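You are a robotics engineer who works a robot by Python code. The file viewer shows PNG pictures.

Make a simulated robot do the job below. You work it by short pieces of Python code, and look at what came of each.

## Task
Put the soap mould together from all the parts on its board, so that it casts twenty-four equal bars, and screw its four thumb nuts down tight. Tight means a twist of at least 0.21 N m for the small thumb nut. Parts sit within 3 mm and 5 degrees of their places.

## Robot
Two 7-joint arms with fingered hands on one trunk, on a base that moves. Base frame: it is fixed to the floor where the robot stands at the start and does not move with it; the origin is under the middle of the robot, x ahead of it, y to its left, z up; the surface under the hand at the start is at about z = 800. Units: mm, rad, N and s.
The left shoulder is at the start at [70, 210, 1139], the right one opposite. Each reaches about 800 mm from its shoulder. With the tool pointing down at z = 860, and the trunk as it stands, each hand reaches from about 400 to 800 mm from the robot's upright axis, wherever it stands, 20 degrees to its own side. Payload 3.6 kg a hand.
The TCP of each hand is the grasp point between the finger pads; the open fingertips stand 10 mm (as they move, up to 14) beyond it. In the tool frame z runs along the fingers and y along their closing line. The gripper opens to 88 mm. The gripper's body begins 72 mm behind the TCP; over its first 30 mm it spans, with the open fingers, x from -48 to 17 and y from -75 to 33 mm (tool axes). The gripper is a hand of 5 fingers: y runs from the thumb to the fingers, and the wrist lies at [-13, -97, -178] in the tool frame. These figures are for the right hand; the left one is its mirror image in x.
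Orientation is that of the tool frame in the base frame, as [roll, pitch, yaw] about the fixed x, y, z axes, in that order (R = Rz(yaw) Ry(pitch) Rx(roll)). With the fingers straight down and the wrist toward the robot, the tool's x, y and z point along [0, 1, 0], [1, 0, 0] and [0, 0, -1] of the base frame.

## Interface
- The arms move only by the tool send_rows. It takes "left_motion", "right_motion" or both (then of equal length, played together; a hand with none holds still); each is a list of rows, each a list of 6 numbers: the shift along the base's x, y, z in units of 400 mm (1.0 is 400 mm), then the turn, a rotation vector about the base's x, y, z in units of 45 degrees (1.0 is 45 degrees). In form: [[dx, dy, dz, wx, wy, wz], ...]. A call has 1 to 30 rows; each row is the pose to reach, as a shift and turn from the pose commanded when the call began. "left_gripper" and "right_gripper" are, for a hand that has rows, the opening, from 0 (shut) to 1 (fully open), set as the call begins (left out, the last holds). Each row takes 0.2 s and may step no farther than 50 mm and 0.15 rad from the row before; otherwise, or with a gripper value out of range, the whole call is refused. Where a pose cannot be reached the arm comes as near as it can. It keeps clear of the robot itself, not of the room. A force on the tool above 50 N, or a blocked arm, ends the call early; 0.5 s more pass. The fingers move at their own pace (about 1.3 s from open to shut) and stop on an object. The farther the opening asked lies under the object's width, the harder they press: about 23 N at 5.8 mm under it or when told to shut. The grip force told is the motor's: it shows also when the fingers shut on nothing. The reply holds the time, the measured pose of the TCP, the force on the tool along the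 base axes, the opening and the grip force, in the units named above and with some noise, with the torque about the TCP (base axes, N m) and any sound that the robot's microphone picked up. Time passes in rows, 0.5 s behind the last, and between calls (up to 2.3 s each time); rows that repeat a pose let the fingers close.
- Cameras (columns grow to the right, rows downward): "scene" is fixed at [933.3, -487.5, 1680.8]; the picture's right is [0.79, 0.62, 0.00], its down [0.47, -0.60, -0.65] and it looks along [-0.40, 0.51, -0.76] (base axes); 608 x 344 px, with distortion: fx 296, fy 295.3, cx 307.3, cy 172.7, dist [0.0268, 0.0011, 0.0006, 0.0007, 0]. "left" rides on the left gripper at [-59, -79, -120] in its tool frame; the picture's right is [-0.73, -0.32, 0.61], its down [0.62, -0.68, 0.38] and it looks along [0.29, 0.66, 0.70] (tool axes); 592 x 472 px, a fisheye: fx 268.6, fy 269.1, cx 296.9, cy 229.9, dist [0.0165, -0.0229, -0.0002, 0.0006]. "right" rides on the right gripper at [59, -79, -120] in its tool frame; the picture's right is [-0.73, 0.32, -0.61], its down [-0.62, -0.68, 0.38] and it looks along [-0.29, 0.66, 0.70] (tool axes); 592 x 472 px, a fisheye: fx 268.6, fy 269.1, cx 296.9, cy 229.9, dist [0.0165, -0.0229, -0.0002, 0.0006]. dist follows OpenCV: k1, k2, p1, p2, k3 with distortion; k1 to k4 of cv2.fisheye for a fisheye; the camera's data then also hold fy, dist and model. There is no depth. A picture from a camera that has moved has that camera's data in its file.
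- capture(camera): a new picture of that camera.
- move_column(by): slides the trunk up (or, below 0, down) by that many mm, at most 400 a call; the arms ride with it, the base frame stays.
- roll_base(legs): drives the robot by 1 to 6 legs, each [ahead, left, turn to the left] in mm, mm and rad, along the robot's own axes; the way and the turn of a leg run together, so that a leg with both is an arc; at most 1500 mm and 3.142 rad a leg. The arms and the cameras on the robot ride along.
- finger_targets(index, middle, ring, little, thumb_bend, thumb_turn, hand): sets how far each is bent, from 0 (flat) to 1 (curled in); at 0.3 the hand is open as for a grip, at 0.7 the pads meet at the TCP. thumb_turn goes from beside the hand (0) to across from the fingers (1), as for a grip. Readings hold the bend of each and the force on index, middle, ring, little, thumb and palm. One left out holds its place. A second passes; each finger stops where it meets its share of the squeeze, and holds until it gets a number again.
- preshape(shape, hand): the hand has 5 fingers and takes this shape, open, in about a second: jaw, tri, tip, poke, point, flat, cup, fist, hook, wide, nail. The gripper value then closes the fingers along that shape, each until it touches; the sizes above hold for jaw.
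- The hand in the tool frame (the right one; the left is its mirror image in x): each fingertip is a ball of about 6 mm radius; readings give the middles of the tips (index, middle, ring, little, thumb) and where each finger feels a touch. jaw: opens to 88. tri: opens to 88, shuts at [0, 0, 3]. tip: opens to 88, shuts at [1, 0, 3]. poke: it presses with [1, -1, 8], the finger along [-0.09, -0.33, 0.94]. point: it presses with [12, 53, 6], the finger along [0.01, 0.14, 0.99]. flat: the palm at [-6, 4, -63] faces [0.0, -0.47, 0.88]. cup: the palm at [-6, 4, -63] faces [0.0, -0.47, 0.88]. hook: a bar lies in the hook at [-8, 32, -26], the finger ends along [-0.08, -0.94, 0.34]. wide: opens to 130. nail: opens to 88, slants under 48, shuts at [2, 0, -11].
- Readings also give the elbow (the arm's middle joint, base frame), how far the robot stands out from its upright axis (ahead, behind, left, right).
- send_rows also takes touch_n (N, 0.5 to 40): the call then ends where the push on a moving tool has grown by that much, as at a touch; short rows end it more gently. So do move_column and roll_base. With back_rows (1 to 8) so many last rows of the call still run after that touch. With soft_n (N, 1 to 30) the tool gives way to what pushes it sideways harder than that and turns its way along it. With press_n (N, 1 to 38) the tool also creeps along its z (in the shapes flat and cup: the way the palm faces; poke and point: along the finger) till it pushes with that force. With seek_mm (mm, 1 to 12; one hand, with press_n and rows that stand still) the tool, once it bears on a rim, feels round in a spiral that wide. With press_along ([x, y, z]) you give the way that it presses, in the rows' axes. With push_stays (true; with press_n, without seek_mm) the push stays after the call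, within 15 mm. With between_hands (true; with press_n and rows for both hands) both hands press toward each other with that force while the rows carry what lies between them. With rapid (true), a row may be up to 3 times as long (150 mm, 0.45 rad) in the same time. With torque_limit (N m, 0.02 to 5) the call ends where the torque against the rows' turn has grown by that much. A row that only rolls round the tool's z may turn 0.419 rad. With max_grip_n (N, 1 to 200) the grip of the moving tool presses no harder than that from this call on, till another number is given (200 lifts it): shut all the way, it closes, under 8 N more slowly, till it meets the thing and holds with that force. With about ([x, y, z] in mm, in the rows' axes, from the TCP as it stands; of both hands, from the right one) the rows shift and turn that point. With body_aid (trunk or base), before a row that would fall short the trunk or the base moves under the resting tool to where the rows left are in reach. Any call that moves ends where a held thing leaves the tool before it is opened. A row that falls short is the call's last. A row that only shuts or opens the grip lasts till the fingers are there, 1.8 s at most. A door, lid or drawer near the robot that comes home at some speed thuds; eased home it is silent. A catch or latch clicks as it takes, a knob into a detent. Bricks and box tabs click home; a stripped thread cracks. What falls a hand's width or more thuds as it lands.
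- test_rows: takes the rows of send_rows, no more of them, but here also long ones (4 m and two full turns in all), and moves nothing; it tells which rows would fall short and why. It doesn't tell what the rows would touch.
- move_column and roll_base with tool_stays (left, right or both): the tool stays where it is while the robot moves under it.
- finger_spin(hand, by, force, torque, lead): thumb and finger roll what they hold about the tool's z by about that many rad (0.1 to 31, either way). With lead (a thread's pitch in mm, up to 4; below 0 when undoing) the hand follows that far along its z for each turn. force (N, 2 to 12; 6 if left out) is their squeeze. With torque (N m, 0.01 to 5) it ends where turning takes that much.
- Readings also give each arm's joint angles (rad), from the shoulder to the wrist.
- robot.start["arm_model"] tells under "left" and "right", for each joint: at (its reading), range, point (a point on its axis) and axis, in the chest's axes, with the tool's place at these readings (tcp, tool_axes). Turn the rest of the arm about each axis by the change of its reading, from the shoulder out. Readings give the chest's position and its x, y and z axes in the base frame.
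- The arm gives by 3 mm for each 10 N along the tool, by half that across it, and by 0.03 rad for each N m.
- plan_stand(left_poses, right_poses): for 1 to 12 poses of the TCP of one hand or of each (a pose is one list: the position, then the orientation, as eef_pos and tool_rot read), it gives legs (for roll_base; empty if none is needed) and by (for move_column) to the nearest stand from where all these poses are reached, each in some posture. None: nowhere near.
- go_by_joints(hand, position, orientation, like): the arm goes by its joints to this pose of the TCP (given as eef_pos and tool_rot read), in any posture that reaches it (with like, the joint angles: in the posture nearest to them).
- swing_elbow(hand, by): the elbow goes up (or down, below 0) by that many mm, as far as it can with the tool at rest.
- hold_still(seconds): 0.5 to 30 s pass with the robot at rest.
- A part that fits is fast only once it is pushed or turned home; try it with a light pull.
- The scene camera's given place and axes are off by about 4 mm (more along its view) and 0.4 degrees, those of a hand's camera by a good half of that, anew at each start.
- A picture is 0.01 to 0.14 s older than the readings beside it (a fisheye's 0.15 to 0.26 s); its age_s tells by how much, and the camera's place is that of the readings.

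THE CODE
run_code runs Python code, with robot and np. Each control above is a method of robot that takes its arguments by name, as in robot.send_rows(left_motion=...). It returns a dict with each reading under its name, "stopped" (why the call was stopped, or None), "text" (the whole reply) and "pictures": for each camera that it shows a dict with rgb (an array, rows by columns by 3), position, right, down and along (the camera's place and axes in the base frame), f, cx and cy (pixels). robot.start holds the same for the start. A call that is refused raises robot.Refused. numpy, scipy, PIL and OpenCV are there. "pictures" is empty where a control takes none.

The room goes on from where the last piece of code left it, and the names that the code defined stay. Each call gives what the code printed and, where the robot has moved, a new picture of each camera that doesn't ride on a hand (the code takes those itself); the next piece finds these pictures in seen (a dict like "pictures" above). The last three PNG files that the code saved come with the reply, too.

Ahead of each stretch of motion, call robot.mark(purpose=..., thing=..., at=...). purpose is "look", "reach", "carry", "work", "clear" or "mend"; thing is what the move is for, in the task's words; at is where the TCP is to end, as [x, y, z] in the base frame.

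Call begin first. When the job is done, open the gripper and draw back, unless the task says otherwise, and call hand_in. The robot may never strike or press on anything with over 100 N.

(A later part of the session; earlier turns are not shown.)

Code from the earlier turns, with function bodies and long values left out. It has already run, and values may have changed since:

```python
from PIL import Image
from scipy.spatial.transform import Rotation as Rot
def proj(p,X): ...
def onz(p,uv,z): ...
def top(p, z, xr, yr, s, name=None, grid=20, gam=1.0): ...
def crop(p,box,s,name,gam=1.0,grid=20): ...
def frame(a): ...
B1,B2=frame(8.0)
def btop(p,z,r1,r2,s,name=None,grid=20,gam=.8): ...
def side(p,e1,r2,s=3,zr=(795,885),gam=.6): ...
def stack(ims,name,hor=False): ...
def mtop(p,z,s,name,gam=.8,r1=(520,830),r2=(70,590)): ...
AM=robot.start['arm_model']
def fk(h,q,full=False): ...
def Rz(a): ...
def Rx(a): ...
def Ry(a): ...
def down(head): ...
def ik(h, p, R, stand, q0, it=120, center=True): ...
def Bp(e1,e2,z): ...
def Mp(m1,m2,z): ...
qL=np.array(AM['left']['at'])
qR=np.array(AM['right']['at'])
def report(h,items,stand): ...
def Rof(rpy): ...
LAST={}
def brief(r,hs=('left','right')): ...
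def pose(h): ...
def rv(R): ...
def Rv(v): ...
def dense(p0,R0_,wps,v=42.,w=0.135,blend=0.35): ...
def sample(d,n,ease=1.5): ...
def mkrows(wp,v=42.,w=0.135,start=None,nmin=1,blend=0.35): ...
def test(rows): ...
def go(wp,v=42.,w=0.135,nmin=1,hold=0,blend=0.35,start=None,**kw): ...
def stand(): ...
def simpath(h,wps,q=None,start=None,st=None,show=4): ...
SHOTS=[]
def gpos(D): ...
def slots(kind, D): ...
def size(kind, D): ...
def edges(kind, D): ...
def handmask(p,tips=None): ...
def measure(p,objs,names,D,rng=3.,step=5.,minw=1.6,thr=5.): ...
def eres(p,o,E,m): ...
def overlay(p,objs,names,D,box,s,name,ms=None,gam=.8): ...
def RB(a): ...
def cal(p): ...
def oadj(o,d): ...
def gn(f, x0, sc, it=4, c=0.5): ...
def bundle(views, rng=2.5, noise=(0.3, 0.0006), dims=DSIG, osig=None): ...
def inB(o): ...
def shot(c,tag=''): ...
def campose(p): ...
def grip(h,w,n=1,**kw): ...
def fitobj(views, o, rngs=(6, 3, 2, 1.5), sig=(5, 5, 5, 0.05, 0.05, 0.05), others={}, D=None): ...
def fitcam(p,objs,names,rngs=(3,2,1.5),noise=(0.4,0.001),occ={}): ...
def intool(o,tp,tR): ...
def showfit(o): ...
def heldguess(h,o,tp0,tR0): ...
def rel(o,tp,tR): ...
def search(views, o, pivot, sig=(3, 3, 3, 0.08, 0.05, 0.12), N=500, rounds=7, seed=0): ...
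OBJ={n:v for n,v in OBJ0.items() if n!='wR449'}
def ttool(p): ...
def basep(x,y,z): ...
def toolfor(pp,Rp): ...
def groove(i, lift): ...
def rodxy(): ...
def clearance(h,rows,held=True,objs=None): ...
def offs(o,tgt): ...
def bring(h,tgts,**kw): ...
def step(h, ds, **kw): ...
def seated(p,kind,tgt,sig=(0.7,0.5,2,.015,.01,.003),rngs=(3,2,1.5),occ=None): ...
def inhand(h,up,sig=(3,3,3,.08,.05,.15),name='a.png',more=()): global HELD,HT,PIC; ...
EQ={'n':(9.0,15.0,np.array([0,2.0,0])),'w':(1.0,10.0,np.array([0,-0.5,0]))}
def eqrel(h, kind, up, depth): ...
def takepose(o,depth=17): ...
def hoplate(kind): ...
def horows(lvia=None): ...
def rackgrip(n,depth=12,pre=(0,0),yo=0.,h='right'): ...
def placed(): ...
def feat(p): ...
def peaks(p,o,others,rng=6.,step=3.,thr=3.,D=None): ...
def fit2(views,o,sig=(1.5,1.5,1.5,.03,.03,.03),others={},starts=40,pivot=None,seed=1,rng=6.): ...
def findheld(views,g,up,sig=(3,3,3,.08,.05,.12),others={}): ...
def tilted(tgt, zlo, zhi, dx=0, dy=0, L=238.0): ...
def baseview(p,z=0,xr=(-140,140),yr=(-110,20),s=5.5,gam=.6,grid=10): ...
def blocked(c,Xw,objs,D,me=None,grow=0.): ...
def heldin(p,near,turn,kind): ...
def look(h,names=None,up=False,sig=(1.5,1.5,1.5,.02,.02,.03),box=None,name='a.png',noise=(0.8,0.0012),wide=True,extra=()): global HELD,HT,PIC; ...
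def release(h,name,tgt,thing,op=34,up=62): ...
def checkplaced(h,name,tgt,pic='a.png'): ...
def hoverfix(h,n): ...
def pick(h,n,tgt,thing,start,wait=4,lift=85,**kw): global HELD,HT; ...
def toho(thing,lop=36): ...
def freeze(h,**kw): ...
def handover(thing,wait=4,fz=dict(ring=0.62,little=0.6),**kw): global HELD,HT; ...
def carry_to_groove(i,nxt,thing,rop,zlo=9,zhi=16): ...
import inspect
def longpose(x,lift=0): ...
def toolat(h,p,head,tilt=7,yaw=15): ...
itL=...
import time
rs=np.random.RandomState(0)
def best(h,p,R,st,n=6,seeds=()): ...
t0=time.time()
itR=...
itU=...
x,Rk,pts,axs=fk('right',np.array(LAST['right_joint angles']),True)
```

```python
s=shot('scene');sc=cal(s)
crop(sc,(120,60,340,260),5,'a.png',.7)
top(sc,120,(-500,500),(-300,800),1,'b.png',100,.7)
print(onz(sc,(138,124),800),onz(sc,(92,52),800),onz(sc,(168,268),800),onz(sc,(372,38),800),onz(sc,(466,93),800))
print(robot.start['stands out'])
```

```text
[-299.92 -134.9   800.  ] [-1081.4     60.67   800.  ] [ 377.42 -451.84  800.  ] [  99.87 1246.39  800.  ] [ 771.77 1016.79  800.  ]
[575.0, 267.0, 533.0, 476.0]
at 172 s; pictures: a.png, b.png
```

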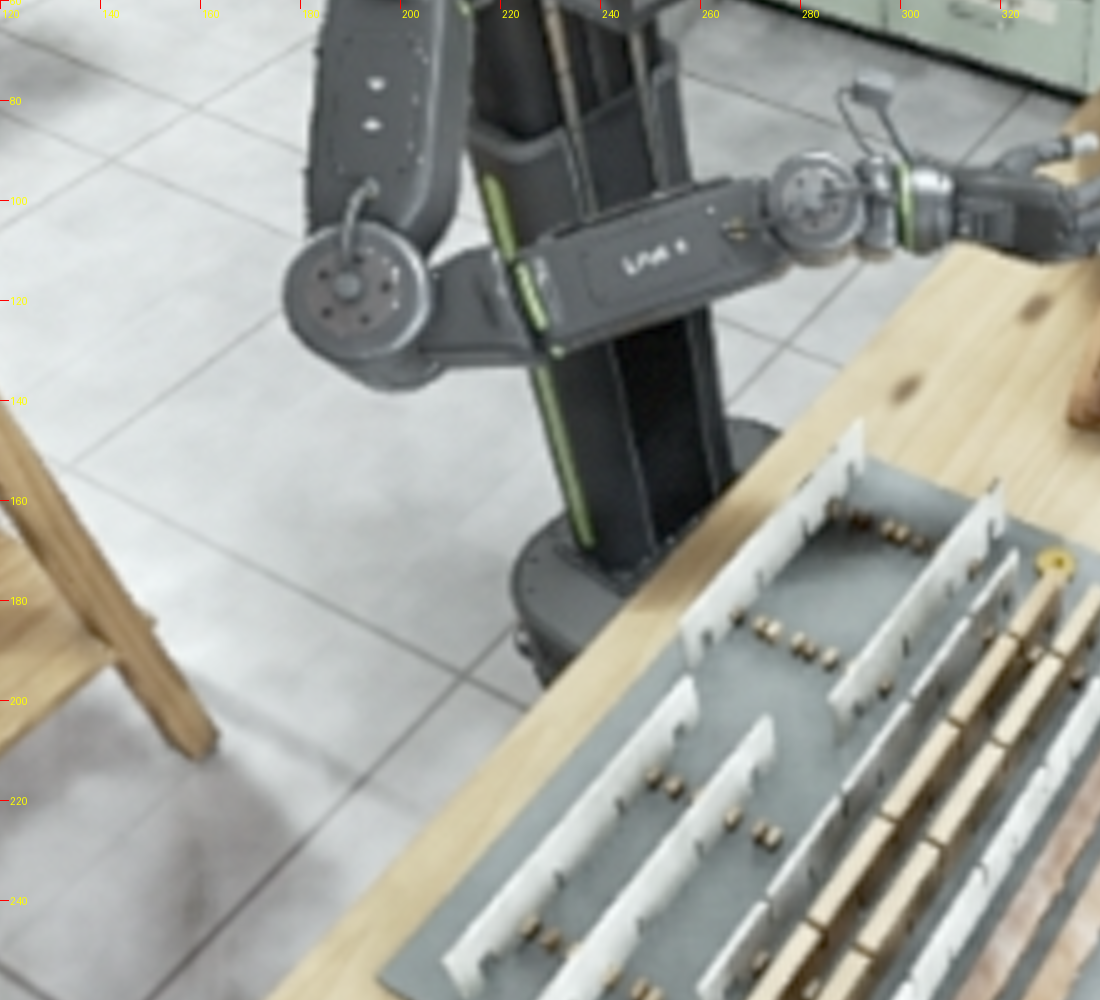

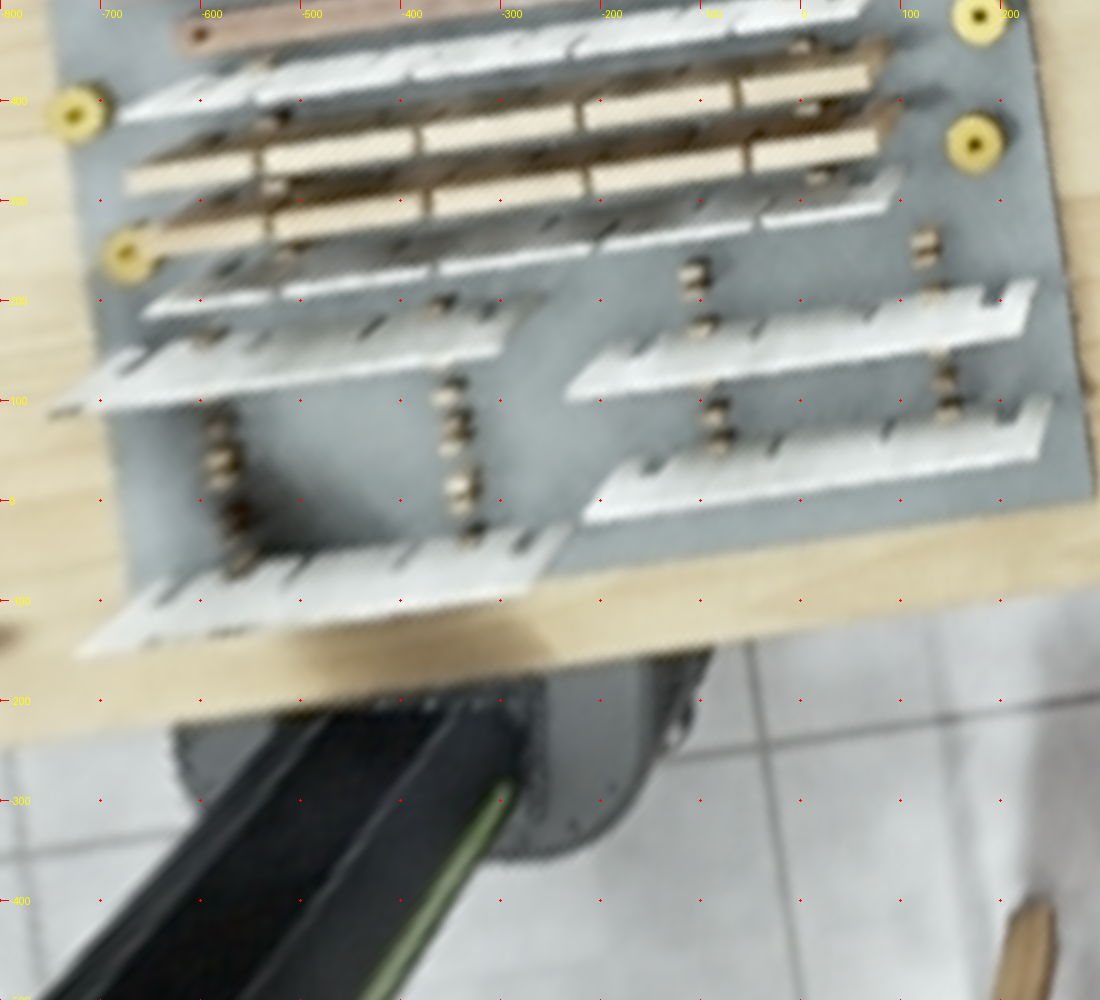

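```python
pl=shot('left');pr_=shot('right')
A=crop(pl,(0,0,592,472),1.7,None,.6,50);B=crop(pr_,(0,0,592,472),1.7,None,.6,50)
A.save('a.png');B.save('b.png')
# which earlier pictures see the point in front of the base?
for i,p in enumerate(SHOTS):
    if p['cam']=='scene':continue
    if p['position'][0]<330: print(i,p['cam'],p['position'].round(0),proj(p,[230,p['position'][1],150]).round(0),end=' ; ')
crop(sc,(120,220,340,344),5,'c.png',.6)
```

```text
36 right [ 311.   60. 1004.] [ 79. 382.] ; 37 right [ 310.   60. 1059.] [ 81. 381.] ;
at 172 s; pictures: a.png, b.png, c.png
```

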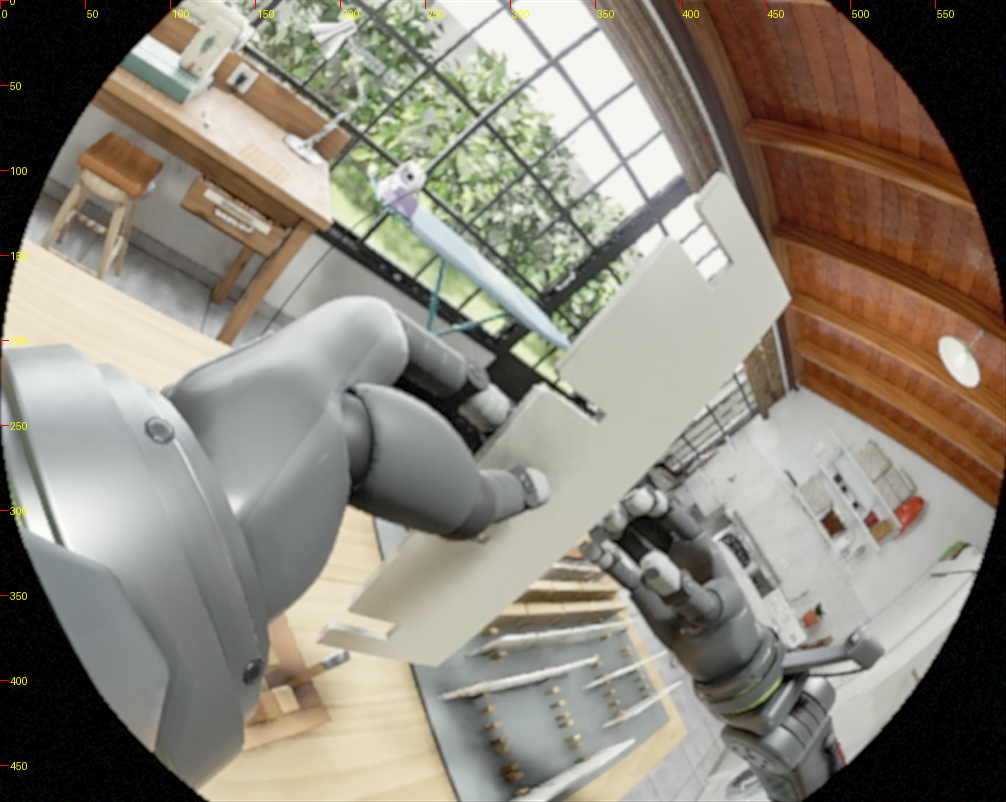

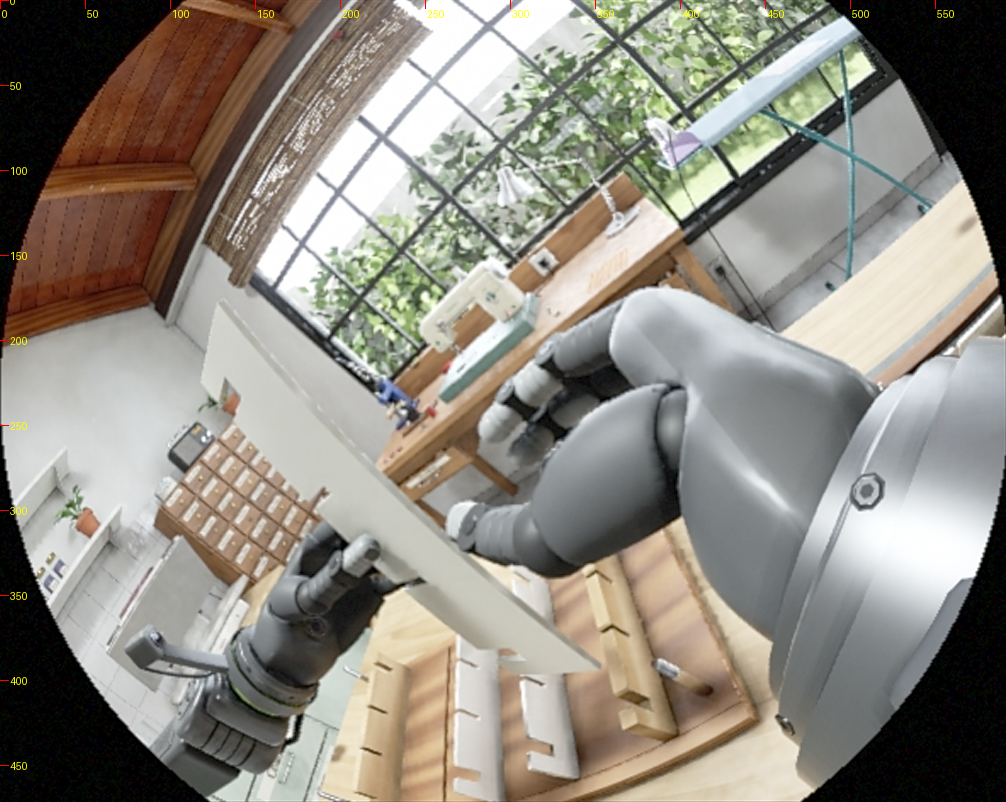

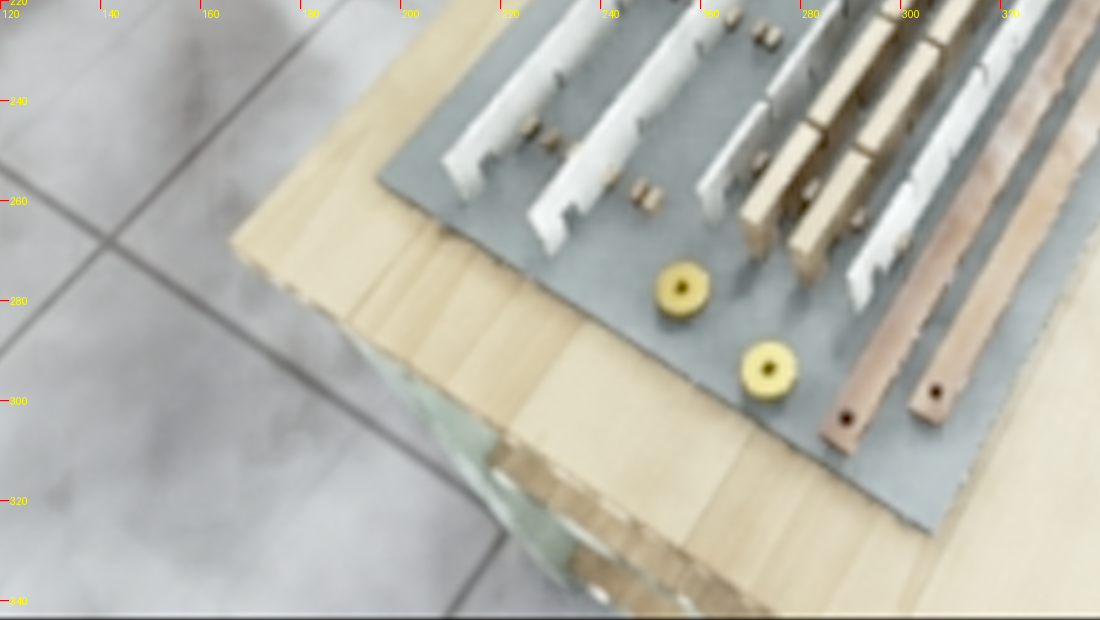

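```python
s0=dict(robot.start['pictures']['scene']);s0['rgb']=np.asarray(s0['rgb'],np.float32);s0['cam']='scene';s0=cal(s0)
A=top(s0,300,(-400,400),(-400,400),.8,None,100,.55);B=top(sc,300,(-438,362),(-80,720),.8,None,100,.55)
I=Image.new('RGB',(A.width*2,A.height));I.paste(A,(0,0));I.paste(B,(A.width,0));I.save('a.png')
crop(SHOTS[36],(0,200,300,472),3.5,'b.png',.6,50)
for z in (0,100,300,500,700): X=onz(sc,(232,337),z);Y=onz(sc,(190,287),z);print(z,X@B1,X@B2,Y@B1,Y@B2)
```

```text
0 362.0400053771042 -494.82444245297575 0.27338996768219664 -419.10174798137837
100 391.65041787158793 -501.50290847331115 51.45719306915629 -430.2958193562896
300 450.87124286055524 -514.8598405139819 153.82479927210468 -452.6839621061121
500 510.09206784952244 -528.2167725546527 256.19240547505296 -475.0721048559346
700 569.31289283849 -541.5737045953235 358.56001167800133 -497.4602476057571
at 172 s; pictures: a.png, b.png
```

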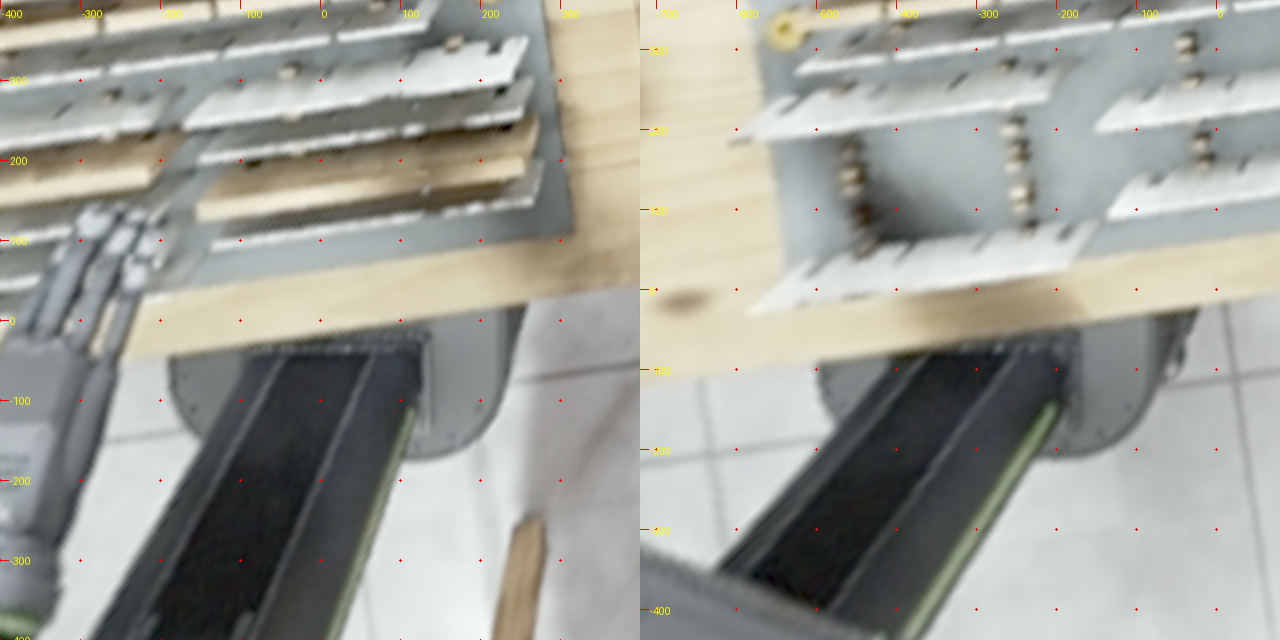

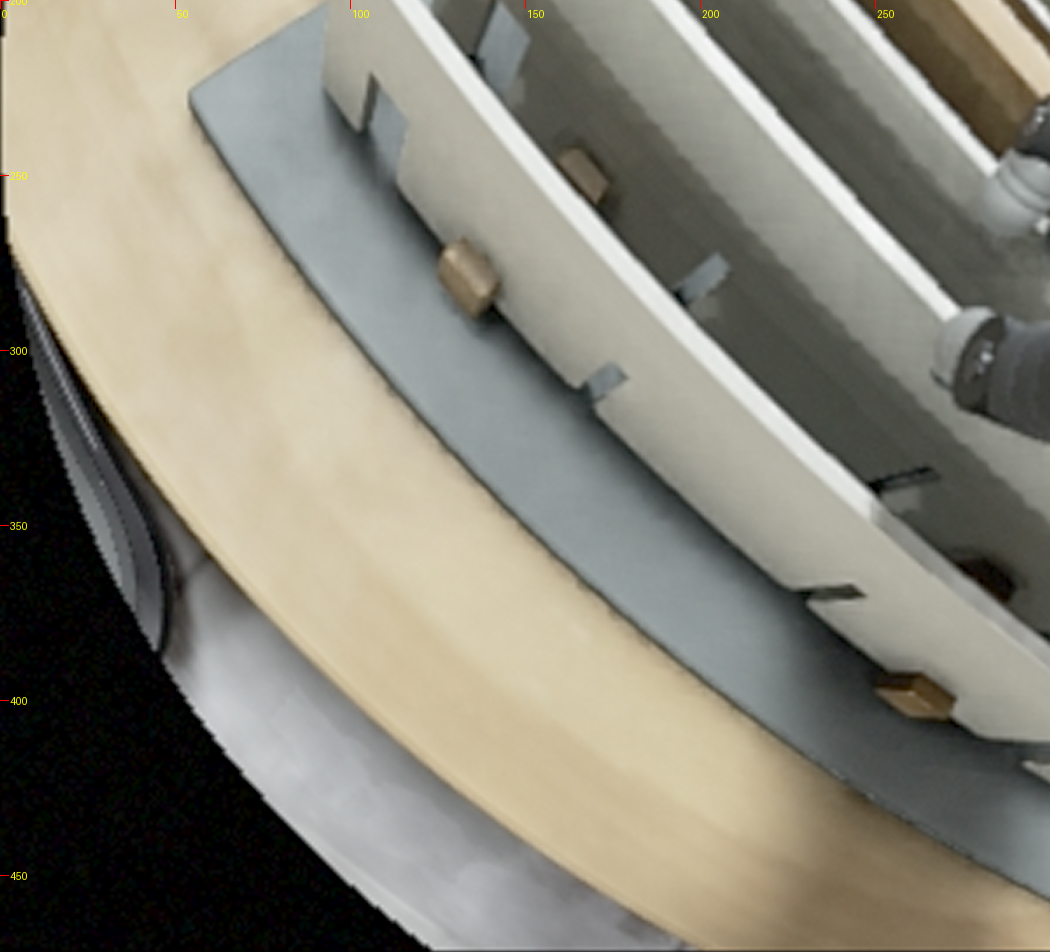

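```python
p=cal(SHOTS[36])
for z in (50,150,250): print(z,[onz(p,uv,z)[:2].round(0).tolist() for uv in [(12,283),(30,320),(42,348),(47,372),(45,386)]])
A=top(s0,230,(-400,400),(-400,400),.8,None,100,.55);B=top(sc,230,(-438,362),(-80,720),.8,None,100,.55);C=top(p,230,(-438,362),(-80,720),.8,None,100,.55)
I=Image.new('RGB',(A.width*3,A.height));I.paste(A,(0,0));I.paste(B,(A.width,0));I.paste(C,(A.width*2,0));I.save('a.png')
print(robot.plan_stand(right_poses=[list(p_)+list(Rot.from_matrix(R_).as_euler('xyz')) for n,p_,R_ in [itR[1],itR[3],itU[1],itU[7],itU[4]]]))
```

```text
50 [[183.0, 440.0], [188.0, 303.0], [176.0, 210.0], [142.0, 143.0], [103.0, 114.0]]
150 [[197.0, 400.0], [201.0, 278.0], [190.0, 194.0], [160.0, 134.0], [125.0, 108.0]]
250 [[211.0, 360.0], [214.0, 252.0], [204.0, 178.0], [178.0, 125.0], [147.0, 102.0]]
{'stopped': None, 'text': 'legs: [[75.0, 0.0, 0.0], [0.0, 0.0, 0.524]]\nby: -200.0', 'legs': [[75.0, 0.0, 0.0], [0.0, 0.0, 0.524]], 'by': -200.0, 'pictures': {}}
at 172 s; pictures: scene, a.png
```

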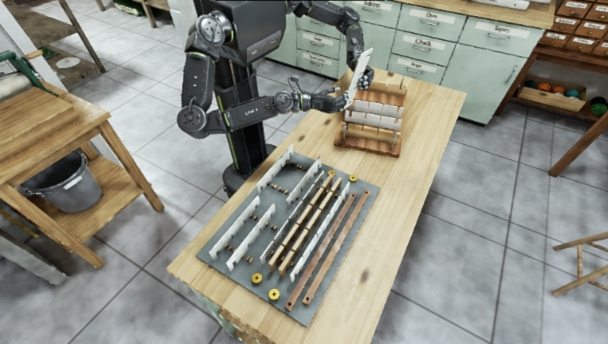

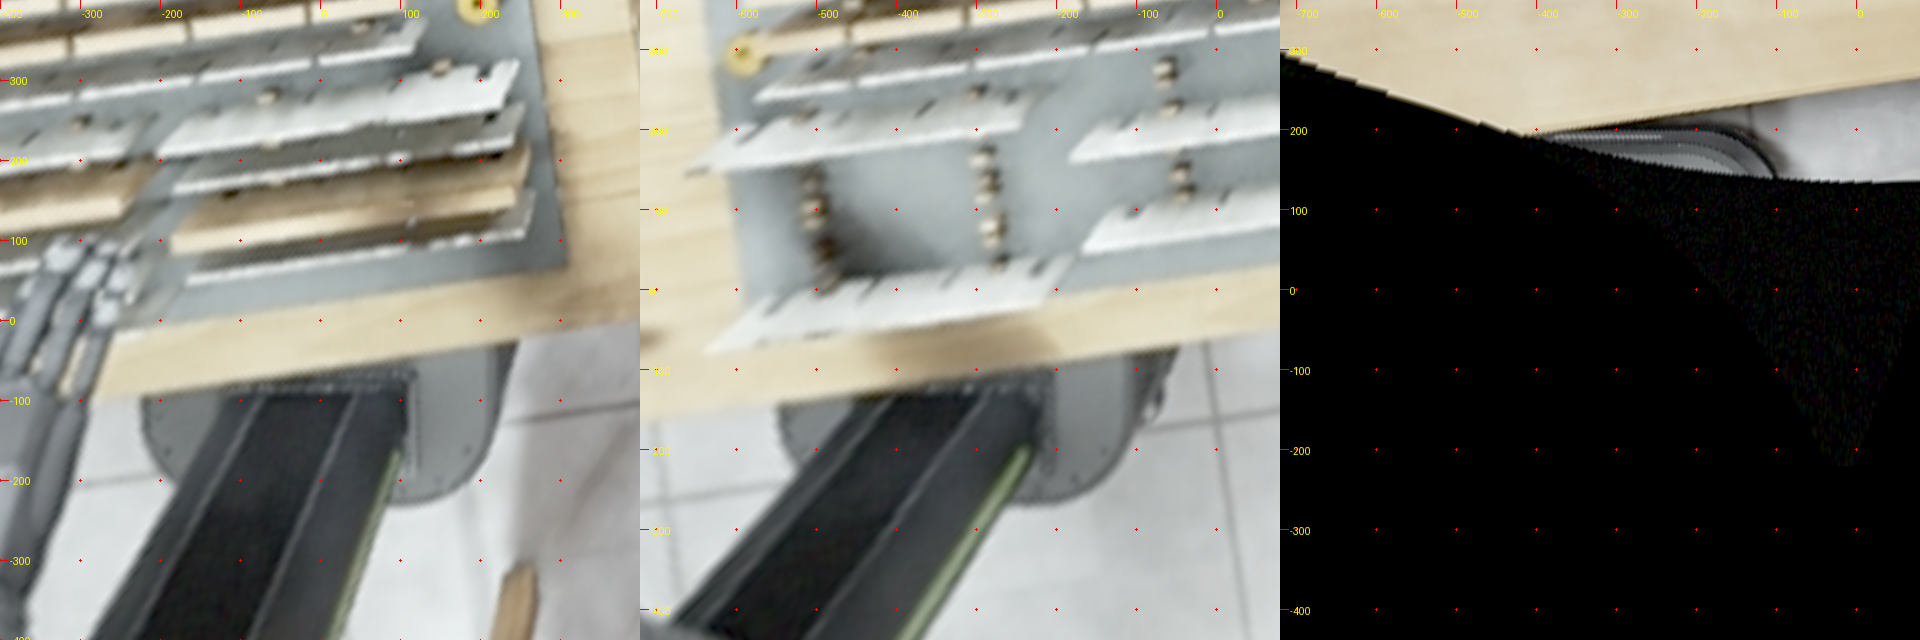

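```python
TURN=33.
c0=np.array([-38,320,0.]);pg,Rg=rackgrip('l659',12,(7,15))
pre=(c0+Rz(-TURN)@(pg+[0,0,70]-c0),Rz(-TURN)@Rg);print(pre[0])
pa,Ra_=toolfor(*groove(3,105));pb,Rb_=toolfor(*tilted(groove(3,0),10,17,-1.0))
ok=False
for f,g,dx,z in [(.5,.55,40,1040),(.5,.4,80,1040),(.4,.7,40,1040),(.6,.5,100,1030)]:
    p,R=pose('right');m=p+(pre[0]-p)*f+[dx,0,0];m[2]=z
    rows=mkrows({'left':[(pa,Ra_),(pb,Rb_)],'right':[(m,Rv(rv(pre[1]@R.T)*g)@R),(pre[0]+[0,0,30],pre[1])]},v=42,w=.125)
    t=robot.test_rows(**rows)['text'];print(len(rows['left_motion']),t[:200])
    if 'every row is in reach' in t: ok=True;break
c=clearance('left',rows)
if ok and min(c[:-3])>12:
    robot.mark(purpose='carry',thing='tall cross divider',at=list(pb))
    for k in rows: rows[k]+=[rows[k][-1]]*2
    r=robot.send_rows(**rows,right_gripper=20/88);brief(r);print(r['left_fingertips'],r['left_joint angles'],r['right_joint angles'])
    o=look('left',sig=(2,2,2,.05,.05,.06));offs(o,groove(3,0))
```

```text
[ 348.12 -391.5   921.13]
19 every row is in reach
left fingertips at the last pose, as now bent (base frame): [[466.0, 632.0, 887.0], [481.0, 638.0, 886.0], [498.0, 634.0, 889.0], [507.0, 641.0, 901.0], [469.0, 646.0, 886.0]]
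ri
clearance [56, 51, 60, 60, 48, 37, 35, 45, 35, 27, 28, 37, 49, 63, 76, 86, 55, 21, 10]
t 178.1 stopped: None
  left [471.9 638.3 889.8] [ 2.951 -0.031  0.205] F [-0.4, 0.1, 0.2] T [0.03, 0.01, 0.04] w 0.1 grip 11.7 [6.3, 5.2, 0.0, 0.1, 11.6, 0.1]
  right [ 349.4 -391.9  948.9] [3.018 0.011 1.403] F [0.1, -0.2, -0.8] T [0.01, -0.02, -0.01] w 19.0 grip 0.1 [0.0, 0.0, 0.1, 0.0, 0.0, 0.0]
  | left joints allow a turn about the tool's z of: [0.349, -0.873]
  | right joints allow a turn about the tool's z of: [1.571, -0.524]
[[-6.1, 6.7, 3.1], [9.2, 4.0, 4.1], [24.6, 12.4, 3.1], [35.0, 8.3, -9.2], [-1.5, -6.4, 2.4]] [0.688, 1.042, -0.78, 1.339, 2.007, -1.215, -1.431] [-0.391, 1.173, 0.688, 1.127, 1.534, -0.97, -0.621]
  fit n 239 mad 0.12 inl 0.85 sd [0.09 0.1  0.09 0.1  0.06 0.06]
  scores [np.float64(0.72), np.float64(0.74)]
cam [ 0.43  0.87  0.49 -0.04  0.03 -0.01] sd [0.2  0.18 0.1  0.04 0.04 0.04] n 441 mad 0.27
  fit n 239 mad 0.11 inl 0.86 sd [0.08 0.09 0.09 0.1  0.06 0.05]
  in tool: near edge [ -0.57   4.2  -16.04] turn deg [ 8.76 -1.74 -9.79]
    bottom end - [-1.48  0.55 16.91]
    bottom mid   [-1.52 -1.42 14.5 ]
    bottom end + [-1.56 -3.4  12.09]
    top mid      [-0.12  0.81 14.45]
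    turn (base axes, deg) [-1.92  1.18 -0.93]
at 178 s; pictures: scene, a.png
```

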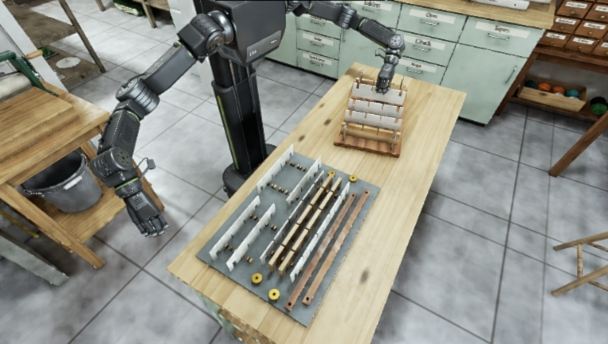

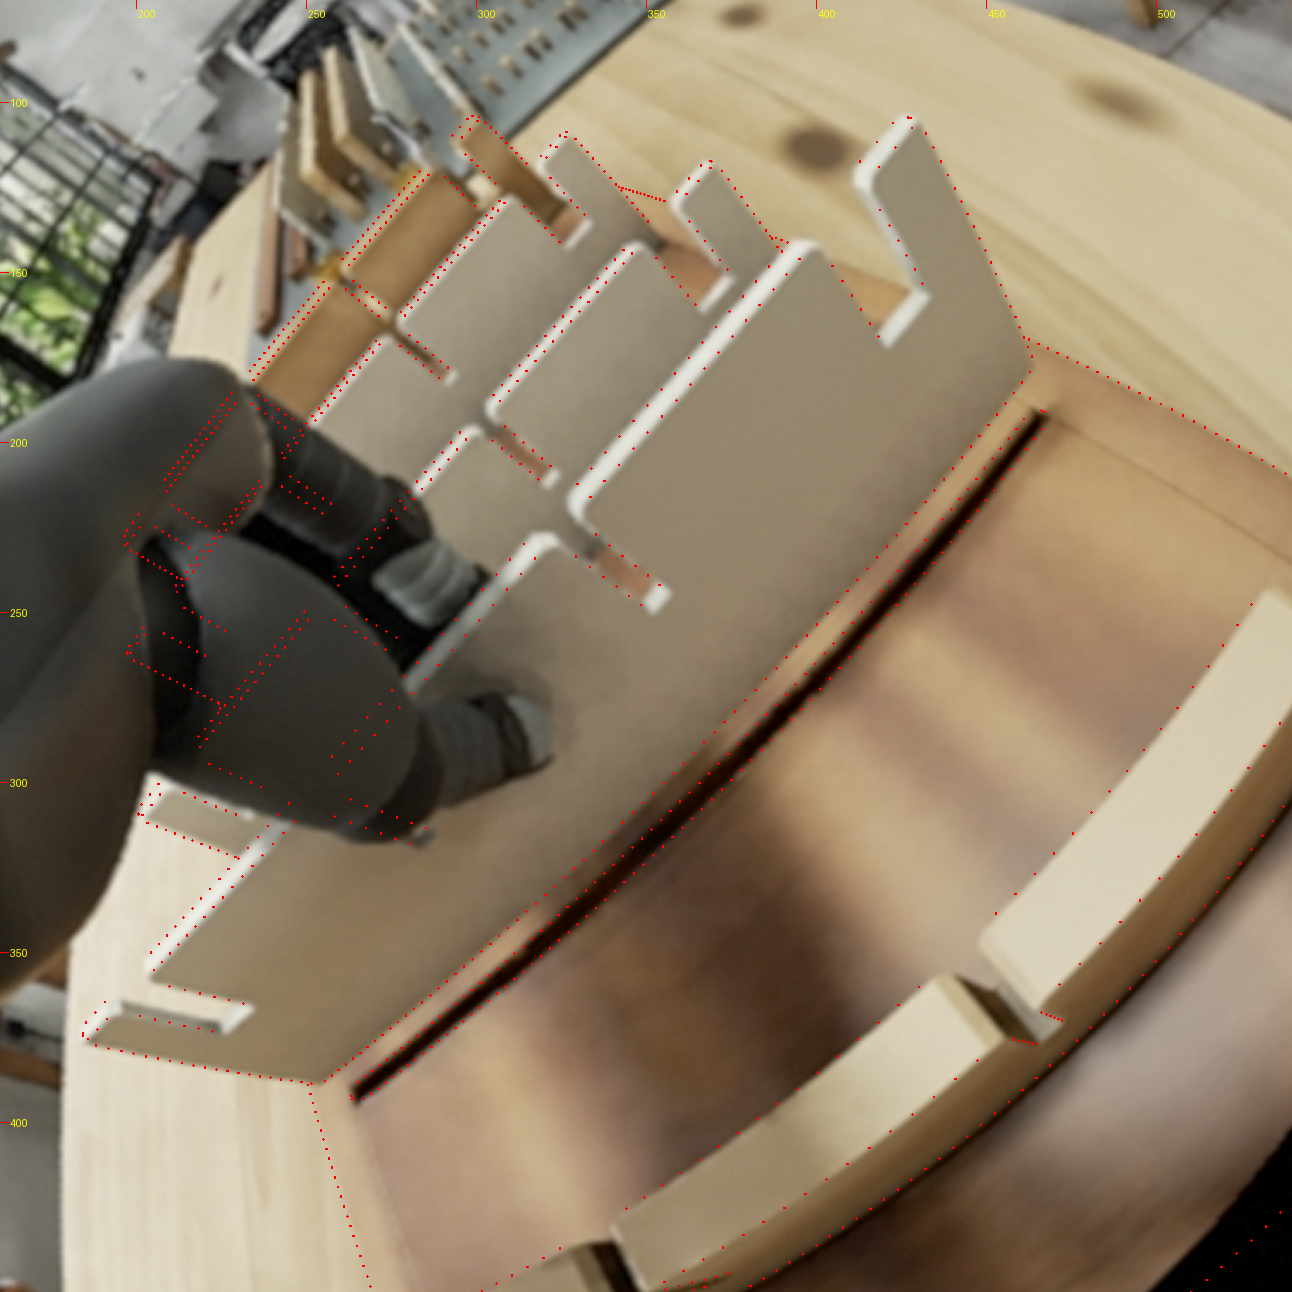

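```python
robot.mark(purpose='carry',thing='tall cross divider',at=list(toolfor(*groove(3,-11.2))[0]))
r=bring('left',[tilted(groove(3,0),2.8,9.8,-1.0)],v=3.5,w=.012,hold=2)
o=look('left',wide=False);offs(o,groove(3,0))
```

```text
t 179.8 stopped: None
  left [472.1 639.9 882.3] [ 2.977 -0.017  0.22 ] F [-1.4, 0.5, 0.1] T [0.02, -0.01, -0.01] w 0.1 grip 11.5 [6.4, 5.3, 0.0, 0.0, 11.7, 0.0]
  | left joints allow a turn about the tool's z of: [0.349, -0.873]
cam [-0.36  0.51 -0.35 -0.07  0.07  0.01] sd [0.2  0.18 0.1  0.04 0.04 0.04] n 396 mad 0.26
  fit n 238 mad 0.19 inl 0.82 sd [0.09 0.1  0.1  0.1  0.06 0.06]
  in tool: near edge [ -0.39   4.22 -15.98] turn deg [ 9.   -1.82 -9.69]
    bottom end - [0.52 1.11 9.16]
    bottom mid   [0.47 0.8  5.73]
    bottom end + [0.42 0.49 2.31]
    top mid      [2.4  1.08 5.71]
    turn (base axes, deg) [-0.24  1.65 -0.15]
at 180 s; pictures: scene, a.png
```

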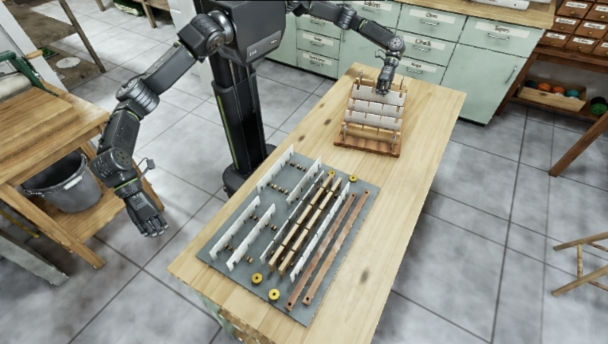

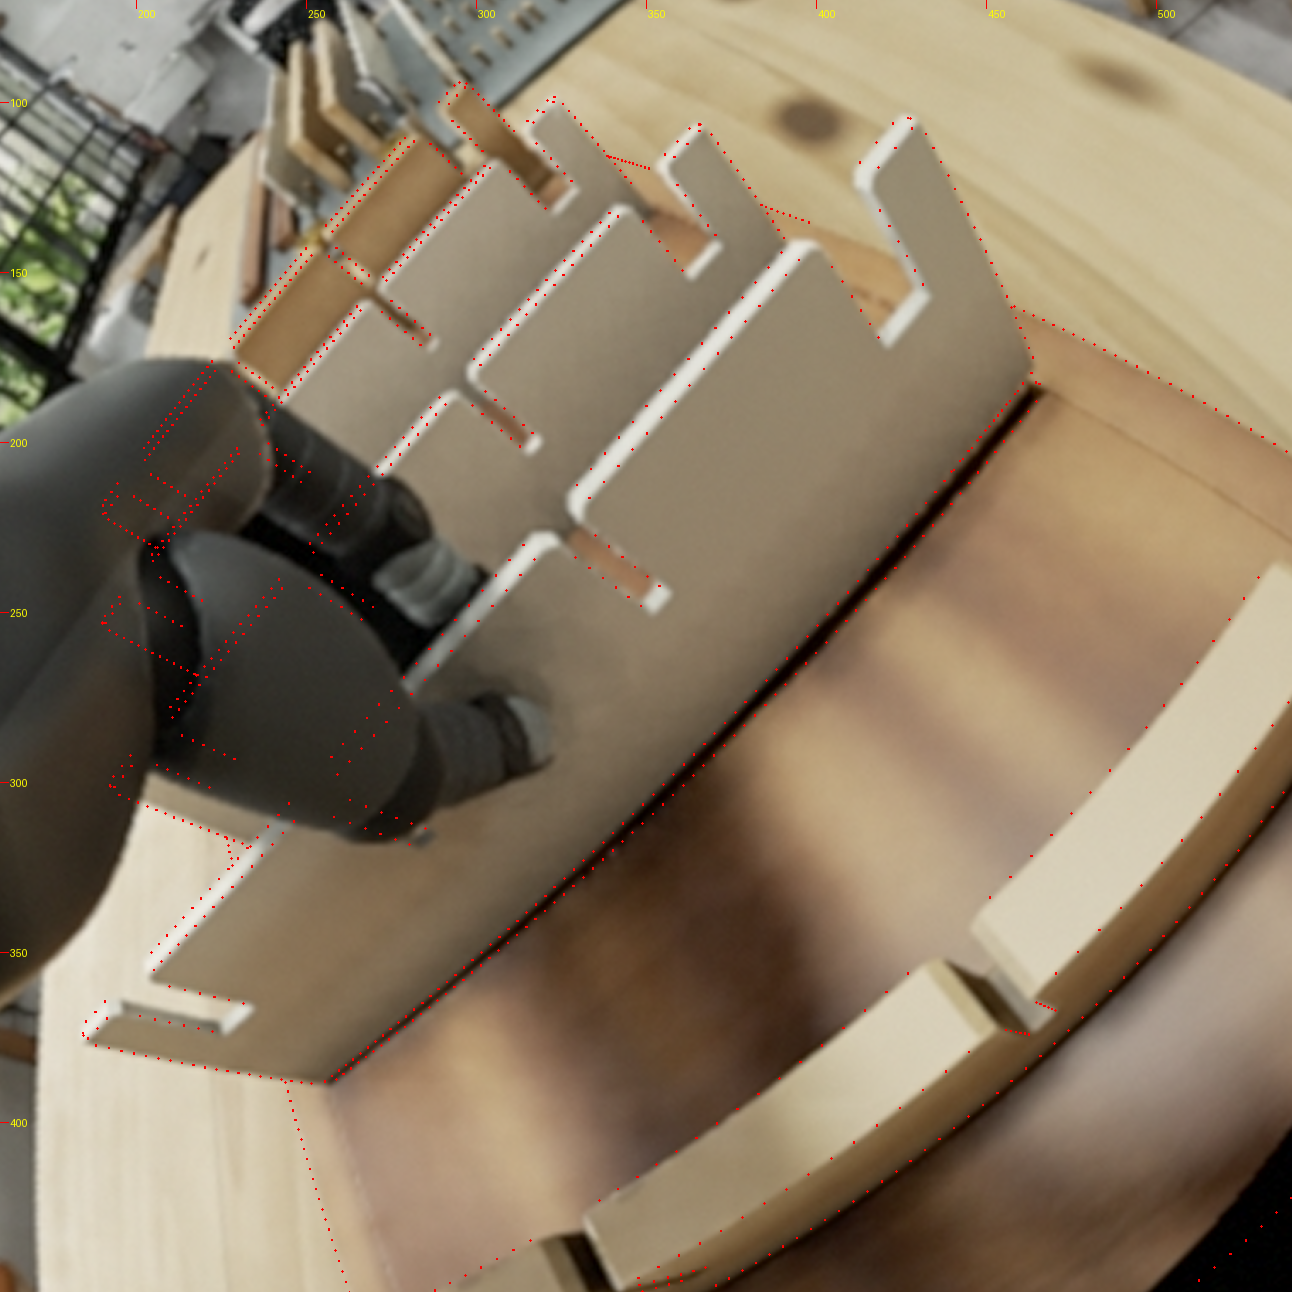

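```python
r=step('left',[(-1.2,-.6,0),(-1.9,-.9,-.5),(-1.9,-.9,-2),(-1.9,-.9,-3.5),(-1.9,-.9,-5.2),(-1.9,-.9,-5.2),(-1.9,-.9,-5.2)])
o=look('left',wide=False,box=(300,90,500,290));offs(o,groove(3,0))
```

```text
t 181.2 stopped: None
  left [470.9 638.5 874.7] [ 2.977 -0.017  0.22 ] F [-0.2, -0.4, -0.3] T [0.02, -0.01, 0.01] w 0.1 grip 11.6 [6.3, 5.1, 0.1, 0.1, 11.6, 0.0]
  | left joints allow a turn about the tool's z of: [0.349, -0.873]
   F in mould axes [-0.34 -0.29 -0.3 ] [ 0.01 -0.02  0.01]
cam [ 0.34  0.33  0.22 -0.1   0.1   0.05] sd [0.18 0.17 0.1  0.04 0.04 0.04] n 383 mad 0.25
  fit n 203 mad 0.21 inl 0.86 sd [0.09 0.09 0.1  0.11 0.06 0.06]
  in tool: near edge [ -1.06   4.41 -15.85] turn deg [ 8.7  -1.48 -9.87]
    bottom end - [-2.02 -0.42  2.96]
    bottom mid   [-2.05 -0.42  0.08]
    bottom end + [-2.09 -0.41 -2.8 ]
    top mid      [-0.43  0.32  0.06]
    turn (base axes, deg) [-0.62  1.39  0.01]
at 181 s; pictures: scene, a.png
```

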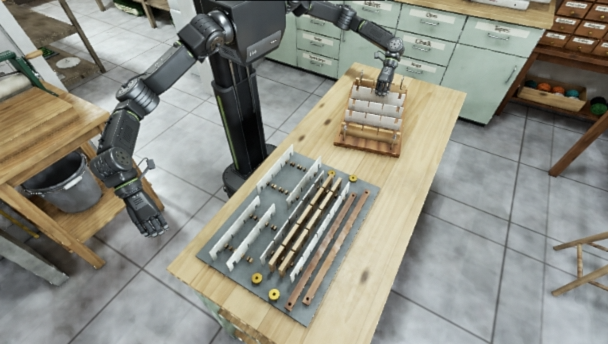

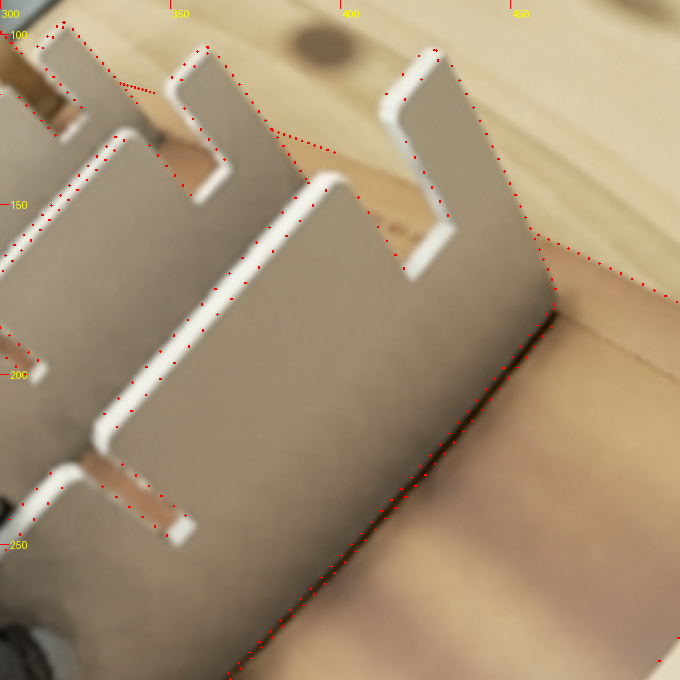

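```python
g=groove(3,0)
r=bring('left',[tilted(g,-3.4,2.4,1.0,-.2),tilted(g,-8.5,-3,1.0,-.2),tilted(g,-13,-13,.5,-.2)],v=1.6,w=.008,touch_n=5,hold=1)
o=look('left',wide=False);offs(o,groove(3,0))
```

```text
t 184.0 stopped: None
  left [472.3 639.3 864. ] [ 2.994 -0.04   0.218] F [1.6, -0.1, 1.0] T [0.0, -0.03, -0.03] w 0.1 grip 11.5 [6.7, 5.4, 0.1, 0.0, 11.8, 0.0]
  | left joints allow a turn about the tool's z of: [0.524, -0.873]
cam [-0.78  0.85  0.59 -0.08  0.09  0.07] sd [0.18 0.17 0.1  0.04 0.04 0.04] n 395 mad 0.28
  fit n 155 mad 0.15 inl 0.86 sd [0.1  0.1  0.13 0.29 0.07 0.07]
  in tool: near edge [ -1.     4.02 -16.34] turn deg [ 7.55 -1.46 -9.94]
    bottom end - [  0.34  -1.29 -11.39]
    bottom mid   [  0.34  -1.07 -11.36]
    bottom end + [  0.34  -0.84 -11.33]
    top mid      [  0.32   0.14 -11.37]
    turn (base axes, deg) [-1.03 -0.01  0.11]
at 184 s; pictures: scene, a.png
```

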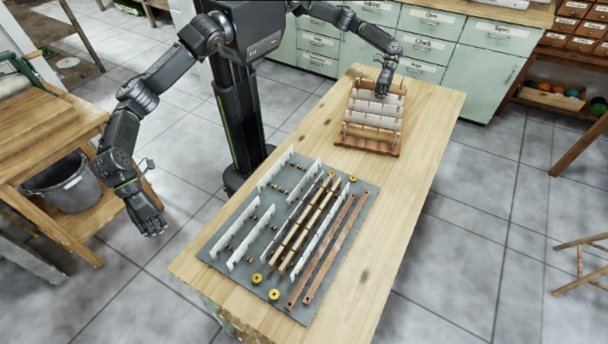

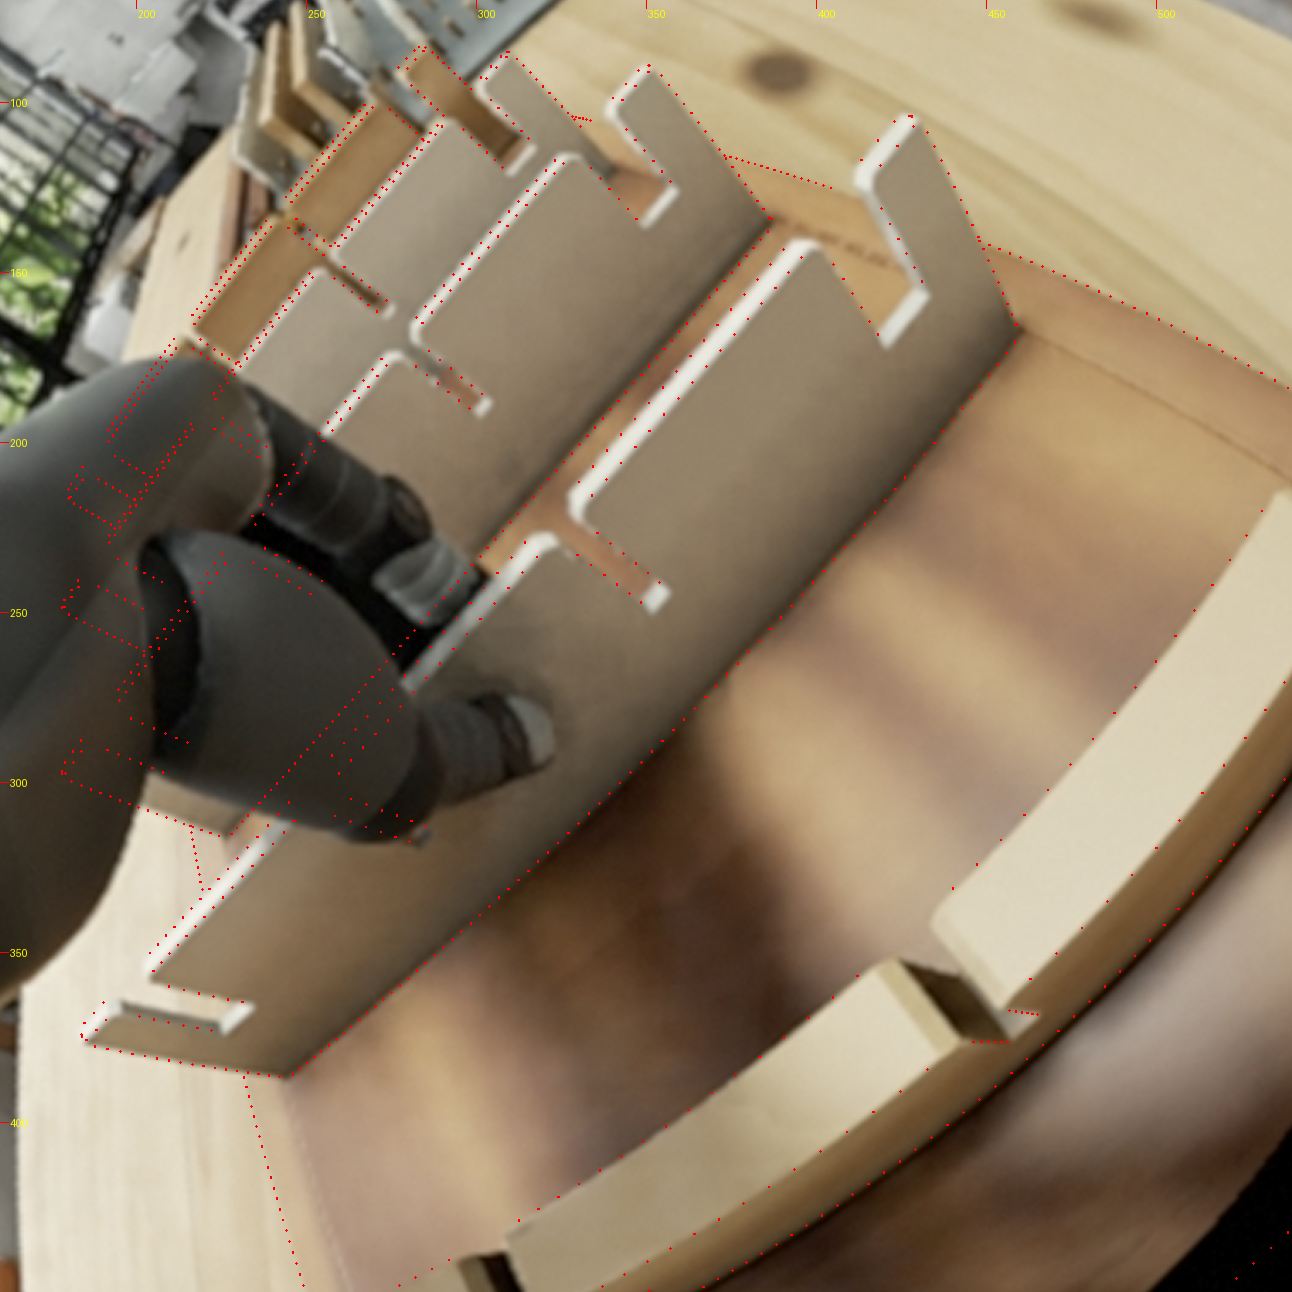

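```python
release('left','T3',groove(3,-11.2),'tall cross divider',up=85)
pT3=checkplaced('left','T3',groove(3,-11.2))
for n in placed():
    if n!='base': print(n,OBJ['base']['R'].T@(OBJ[n]['p']-OBJ['base']['p']),np.degrees(OBJ['base']['R'].T@rv(OBJ[n]['R']@groove(0,0)[1].T)))
```

```text
t 187.1 stopped: None
  left [472.9 639.7 947.9] [ 2.995 -0.04   0.218] F [0.1, 0.0, -0.2] T [0.02, 0.0, 0.01] w 34.9 grip 0.0 [0.0, 0.1, 0.0, 0.0, 0.0, 0.0]
  | left joints allow a turn about the tool's z of: [0.349, -2.094]
cam [ 0.82  1.3   1.55 -0.1   0.04  0.06] sd [0.35 0.28 0.13 0.05 0.06 0.05] n 460 mad 0.17
  fit n 210 mad 0.17 inl 0.87 sd [0.09 0.26 0.24 0.3  0.11 0.06]
    bottom end - [ 0.3  -0.49 -0.01]
    bottom mid   [ 0.3  -0.61 -0.15]
    bottom end + [ 0.3  -0.73 -0.28]
    top mid      [ 0.38 -0.32 -0.15]
    turn (base axes, deg) [-0.25  0.07 -0.06]
W0 [   0.81 -172.29   55.95] [-0.41  0.17 -0.13]
T1 [  0.49 -83.96  56.36] [-1.01 -0.09  0.23]
T2 [-0.18 -0.09 56.32] [-0.77 -0.19  0.14]
W4 [  0.65 171.83  55.3 ] [ 0.25 -0.03  0.01]
T3 [ 0.38 83.68 55.8 ] [-0.25  0.07 -0.06]
at 187 s; pictures: scene, a.png
```

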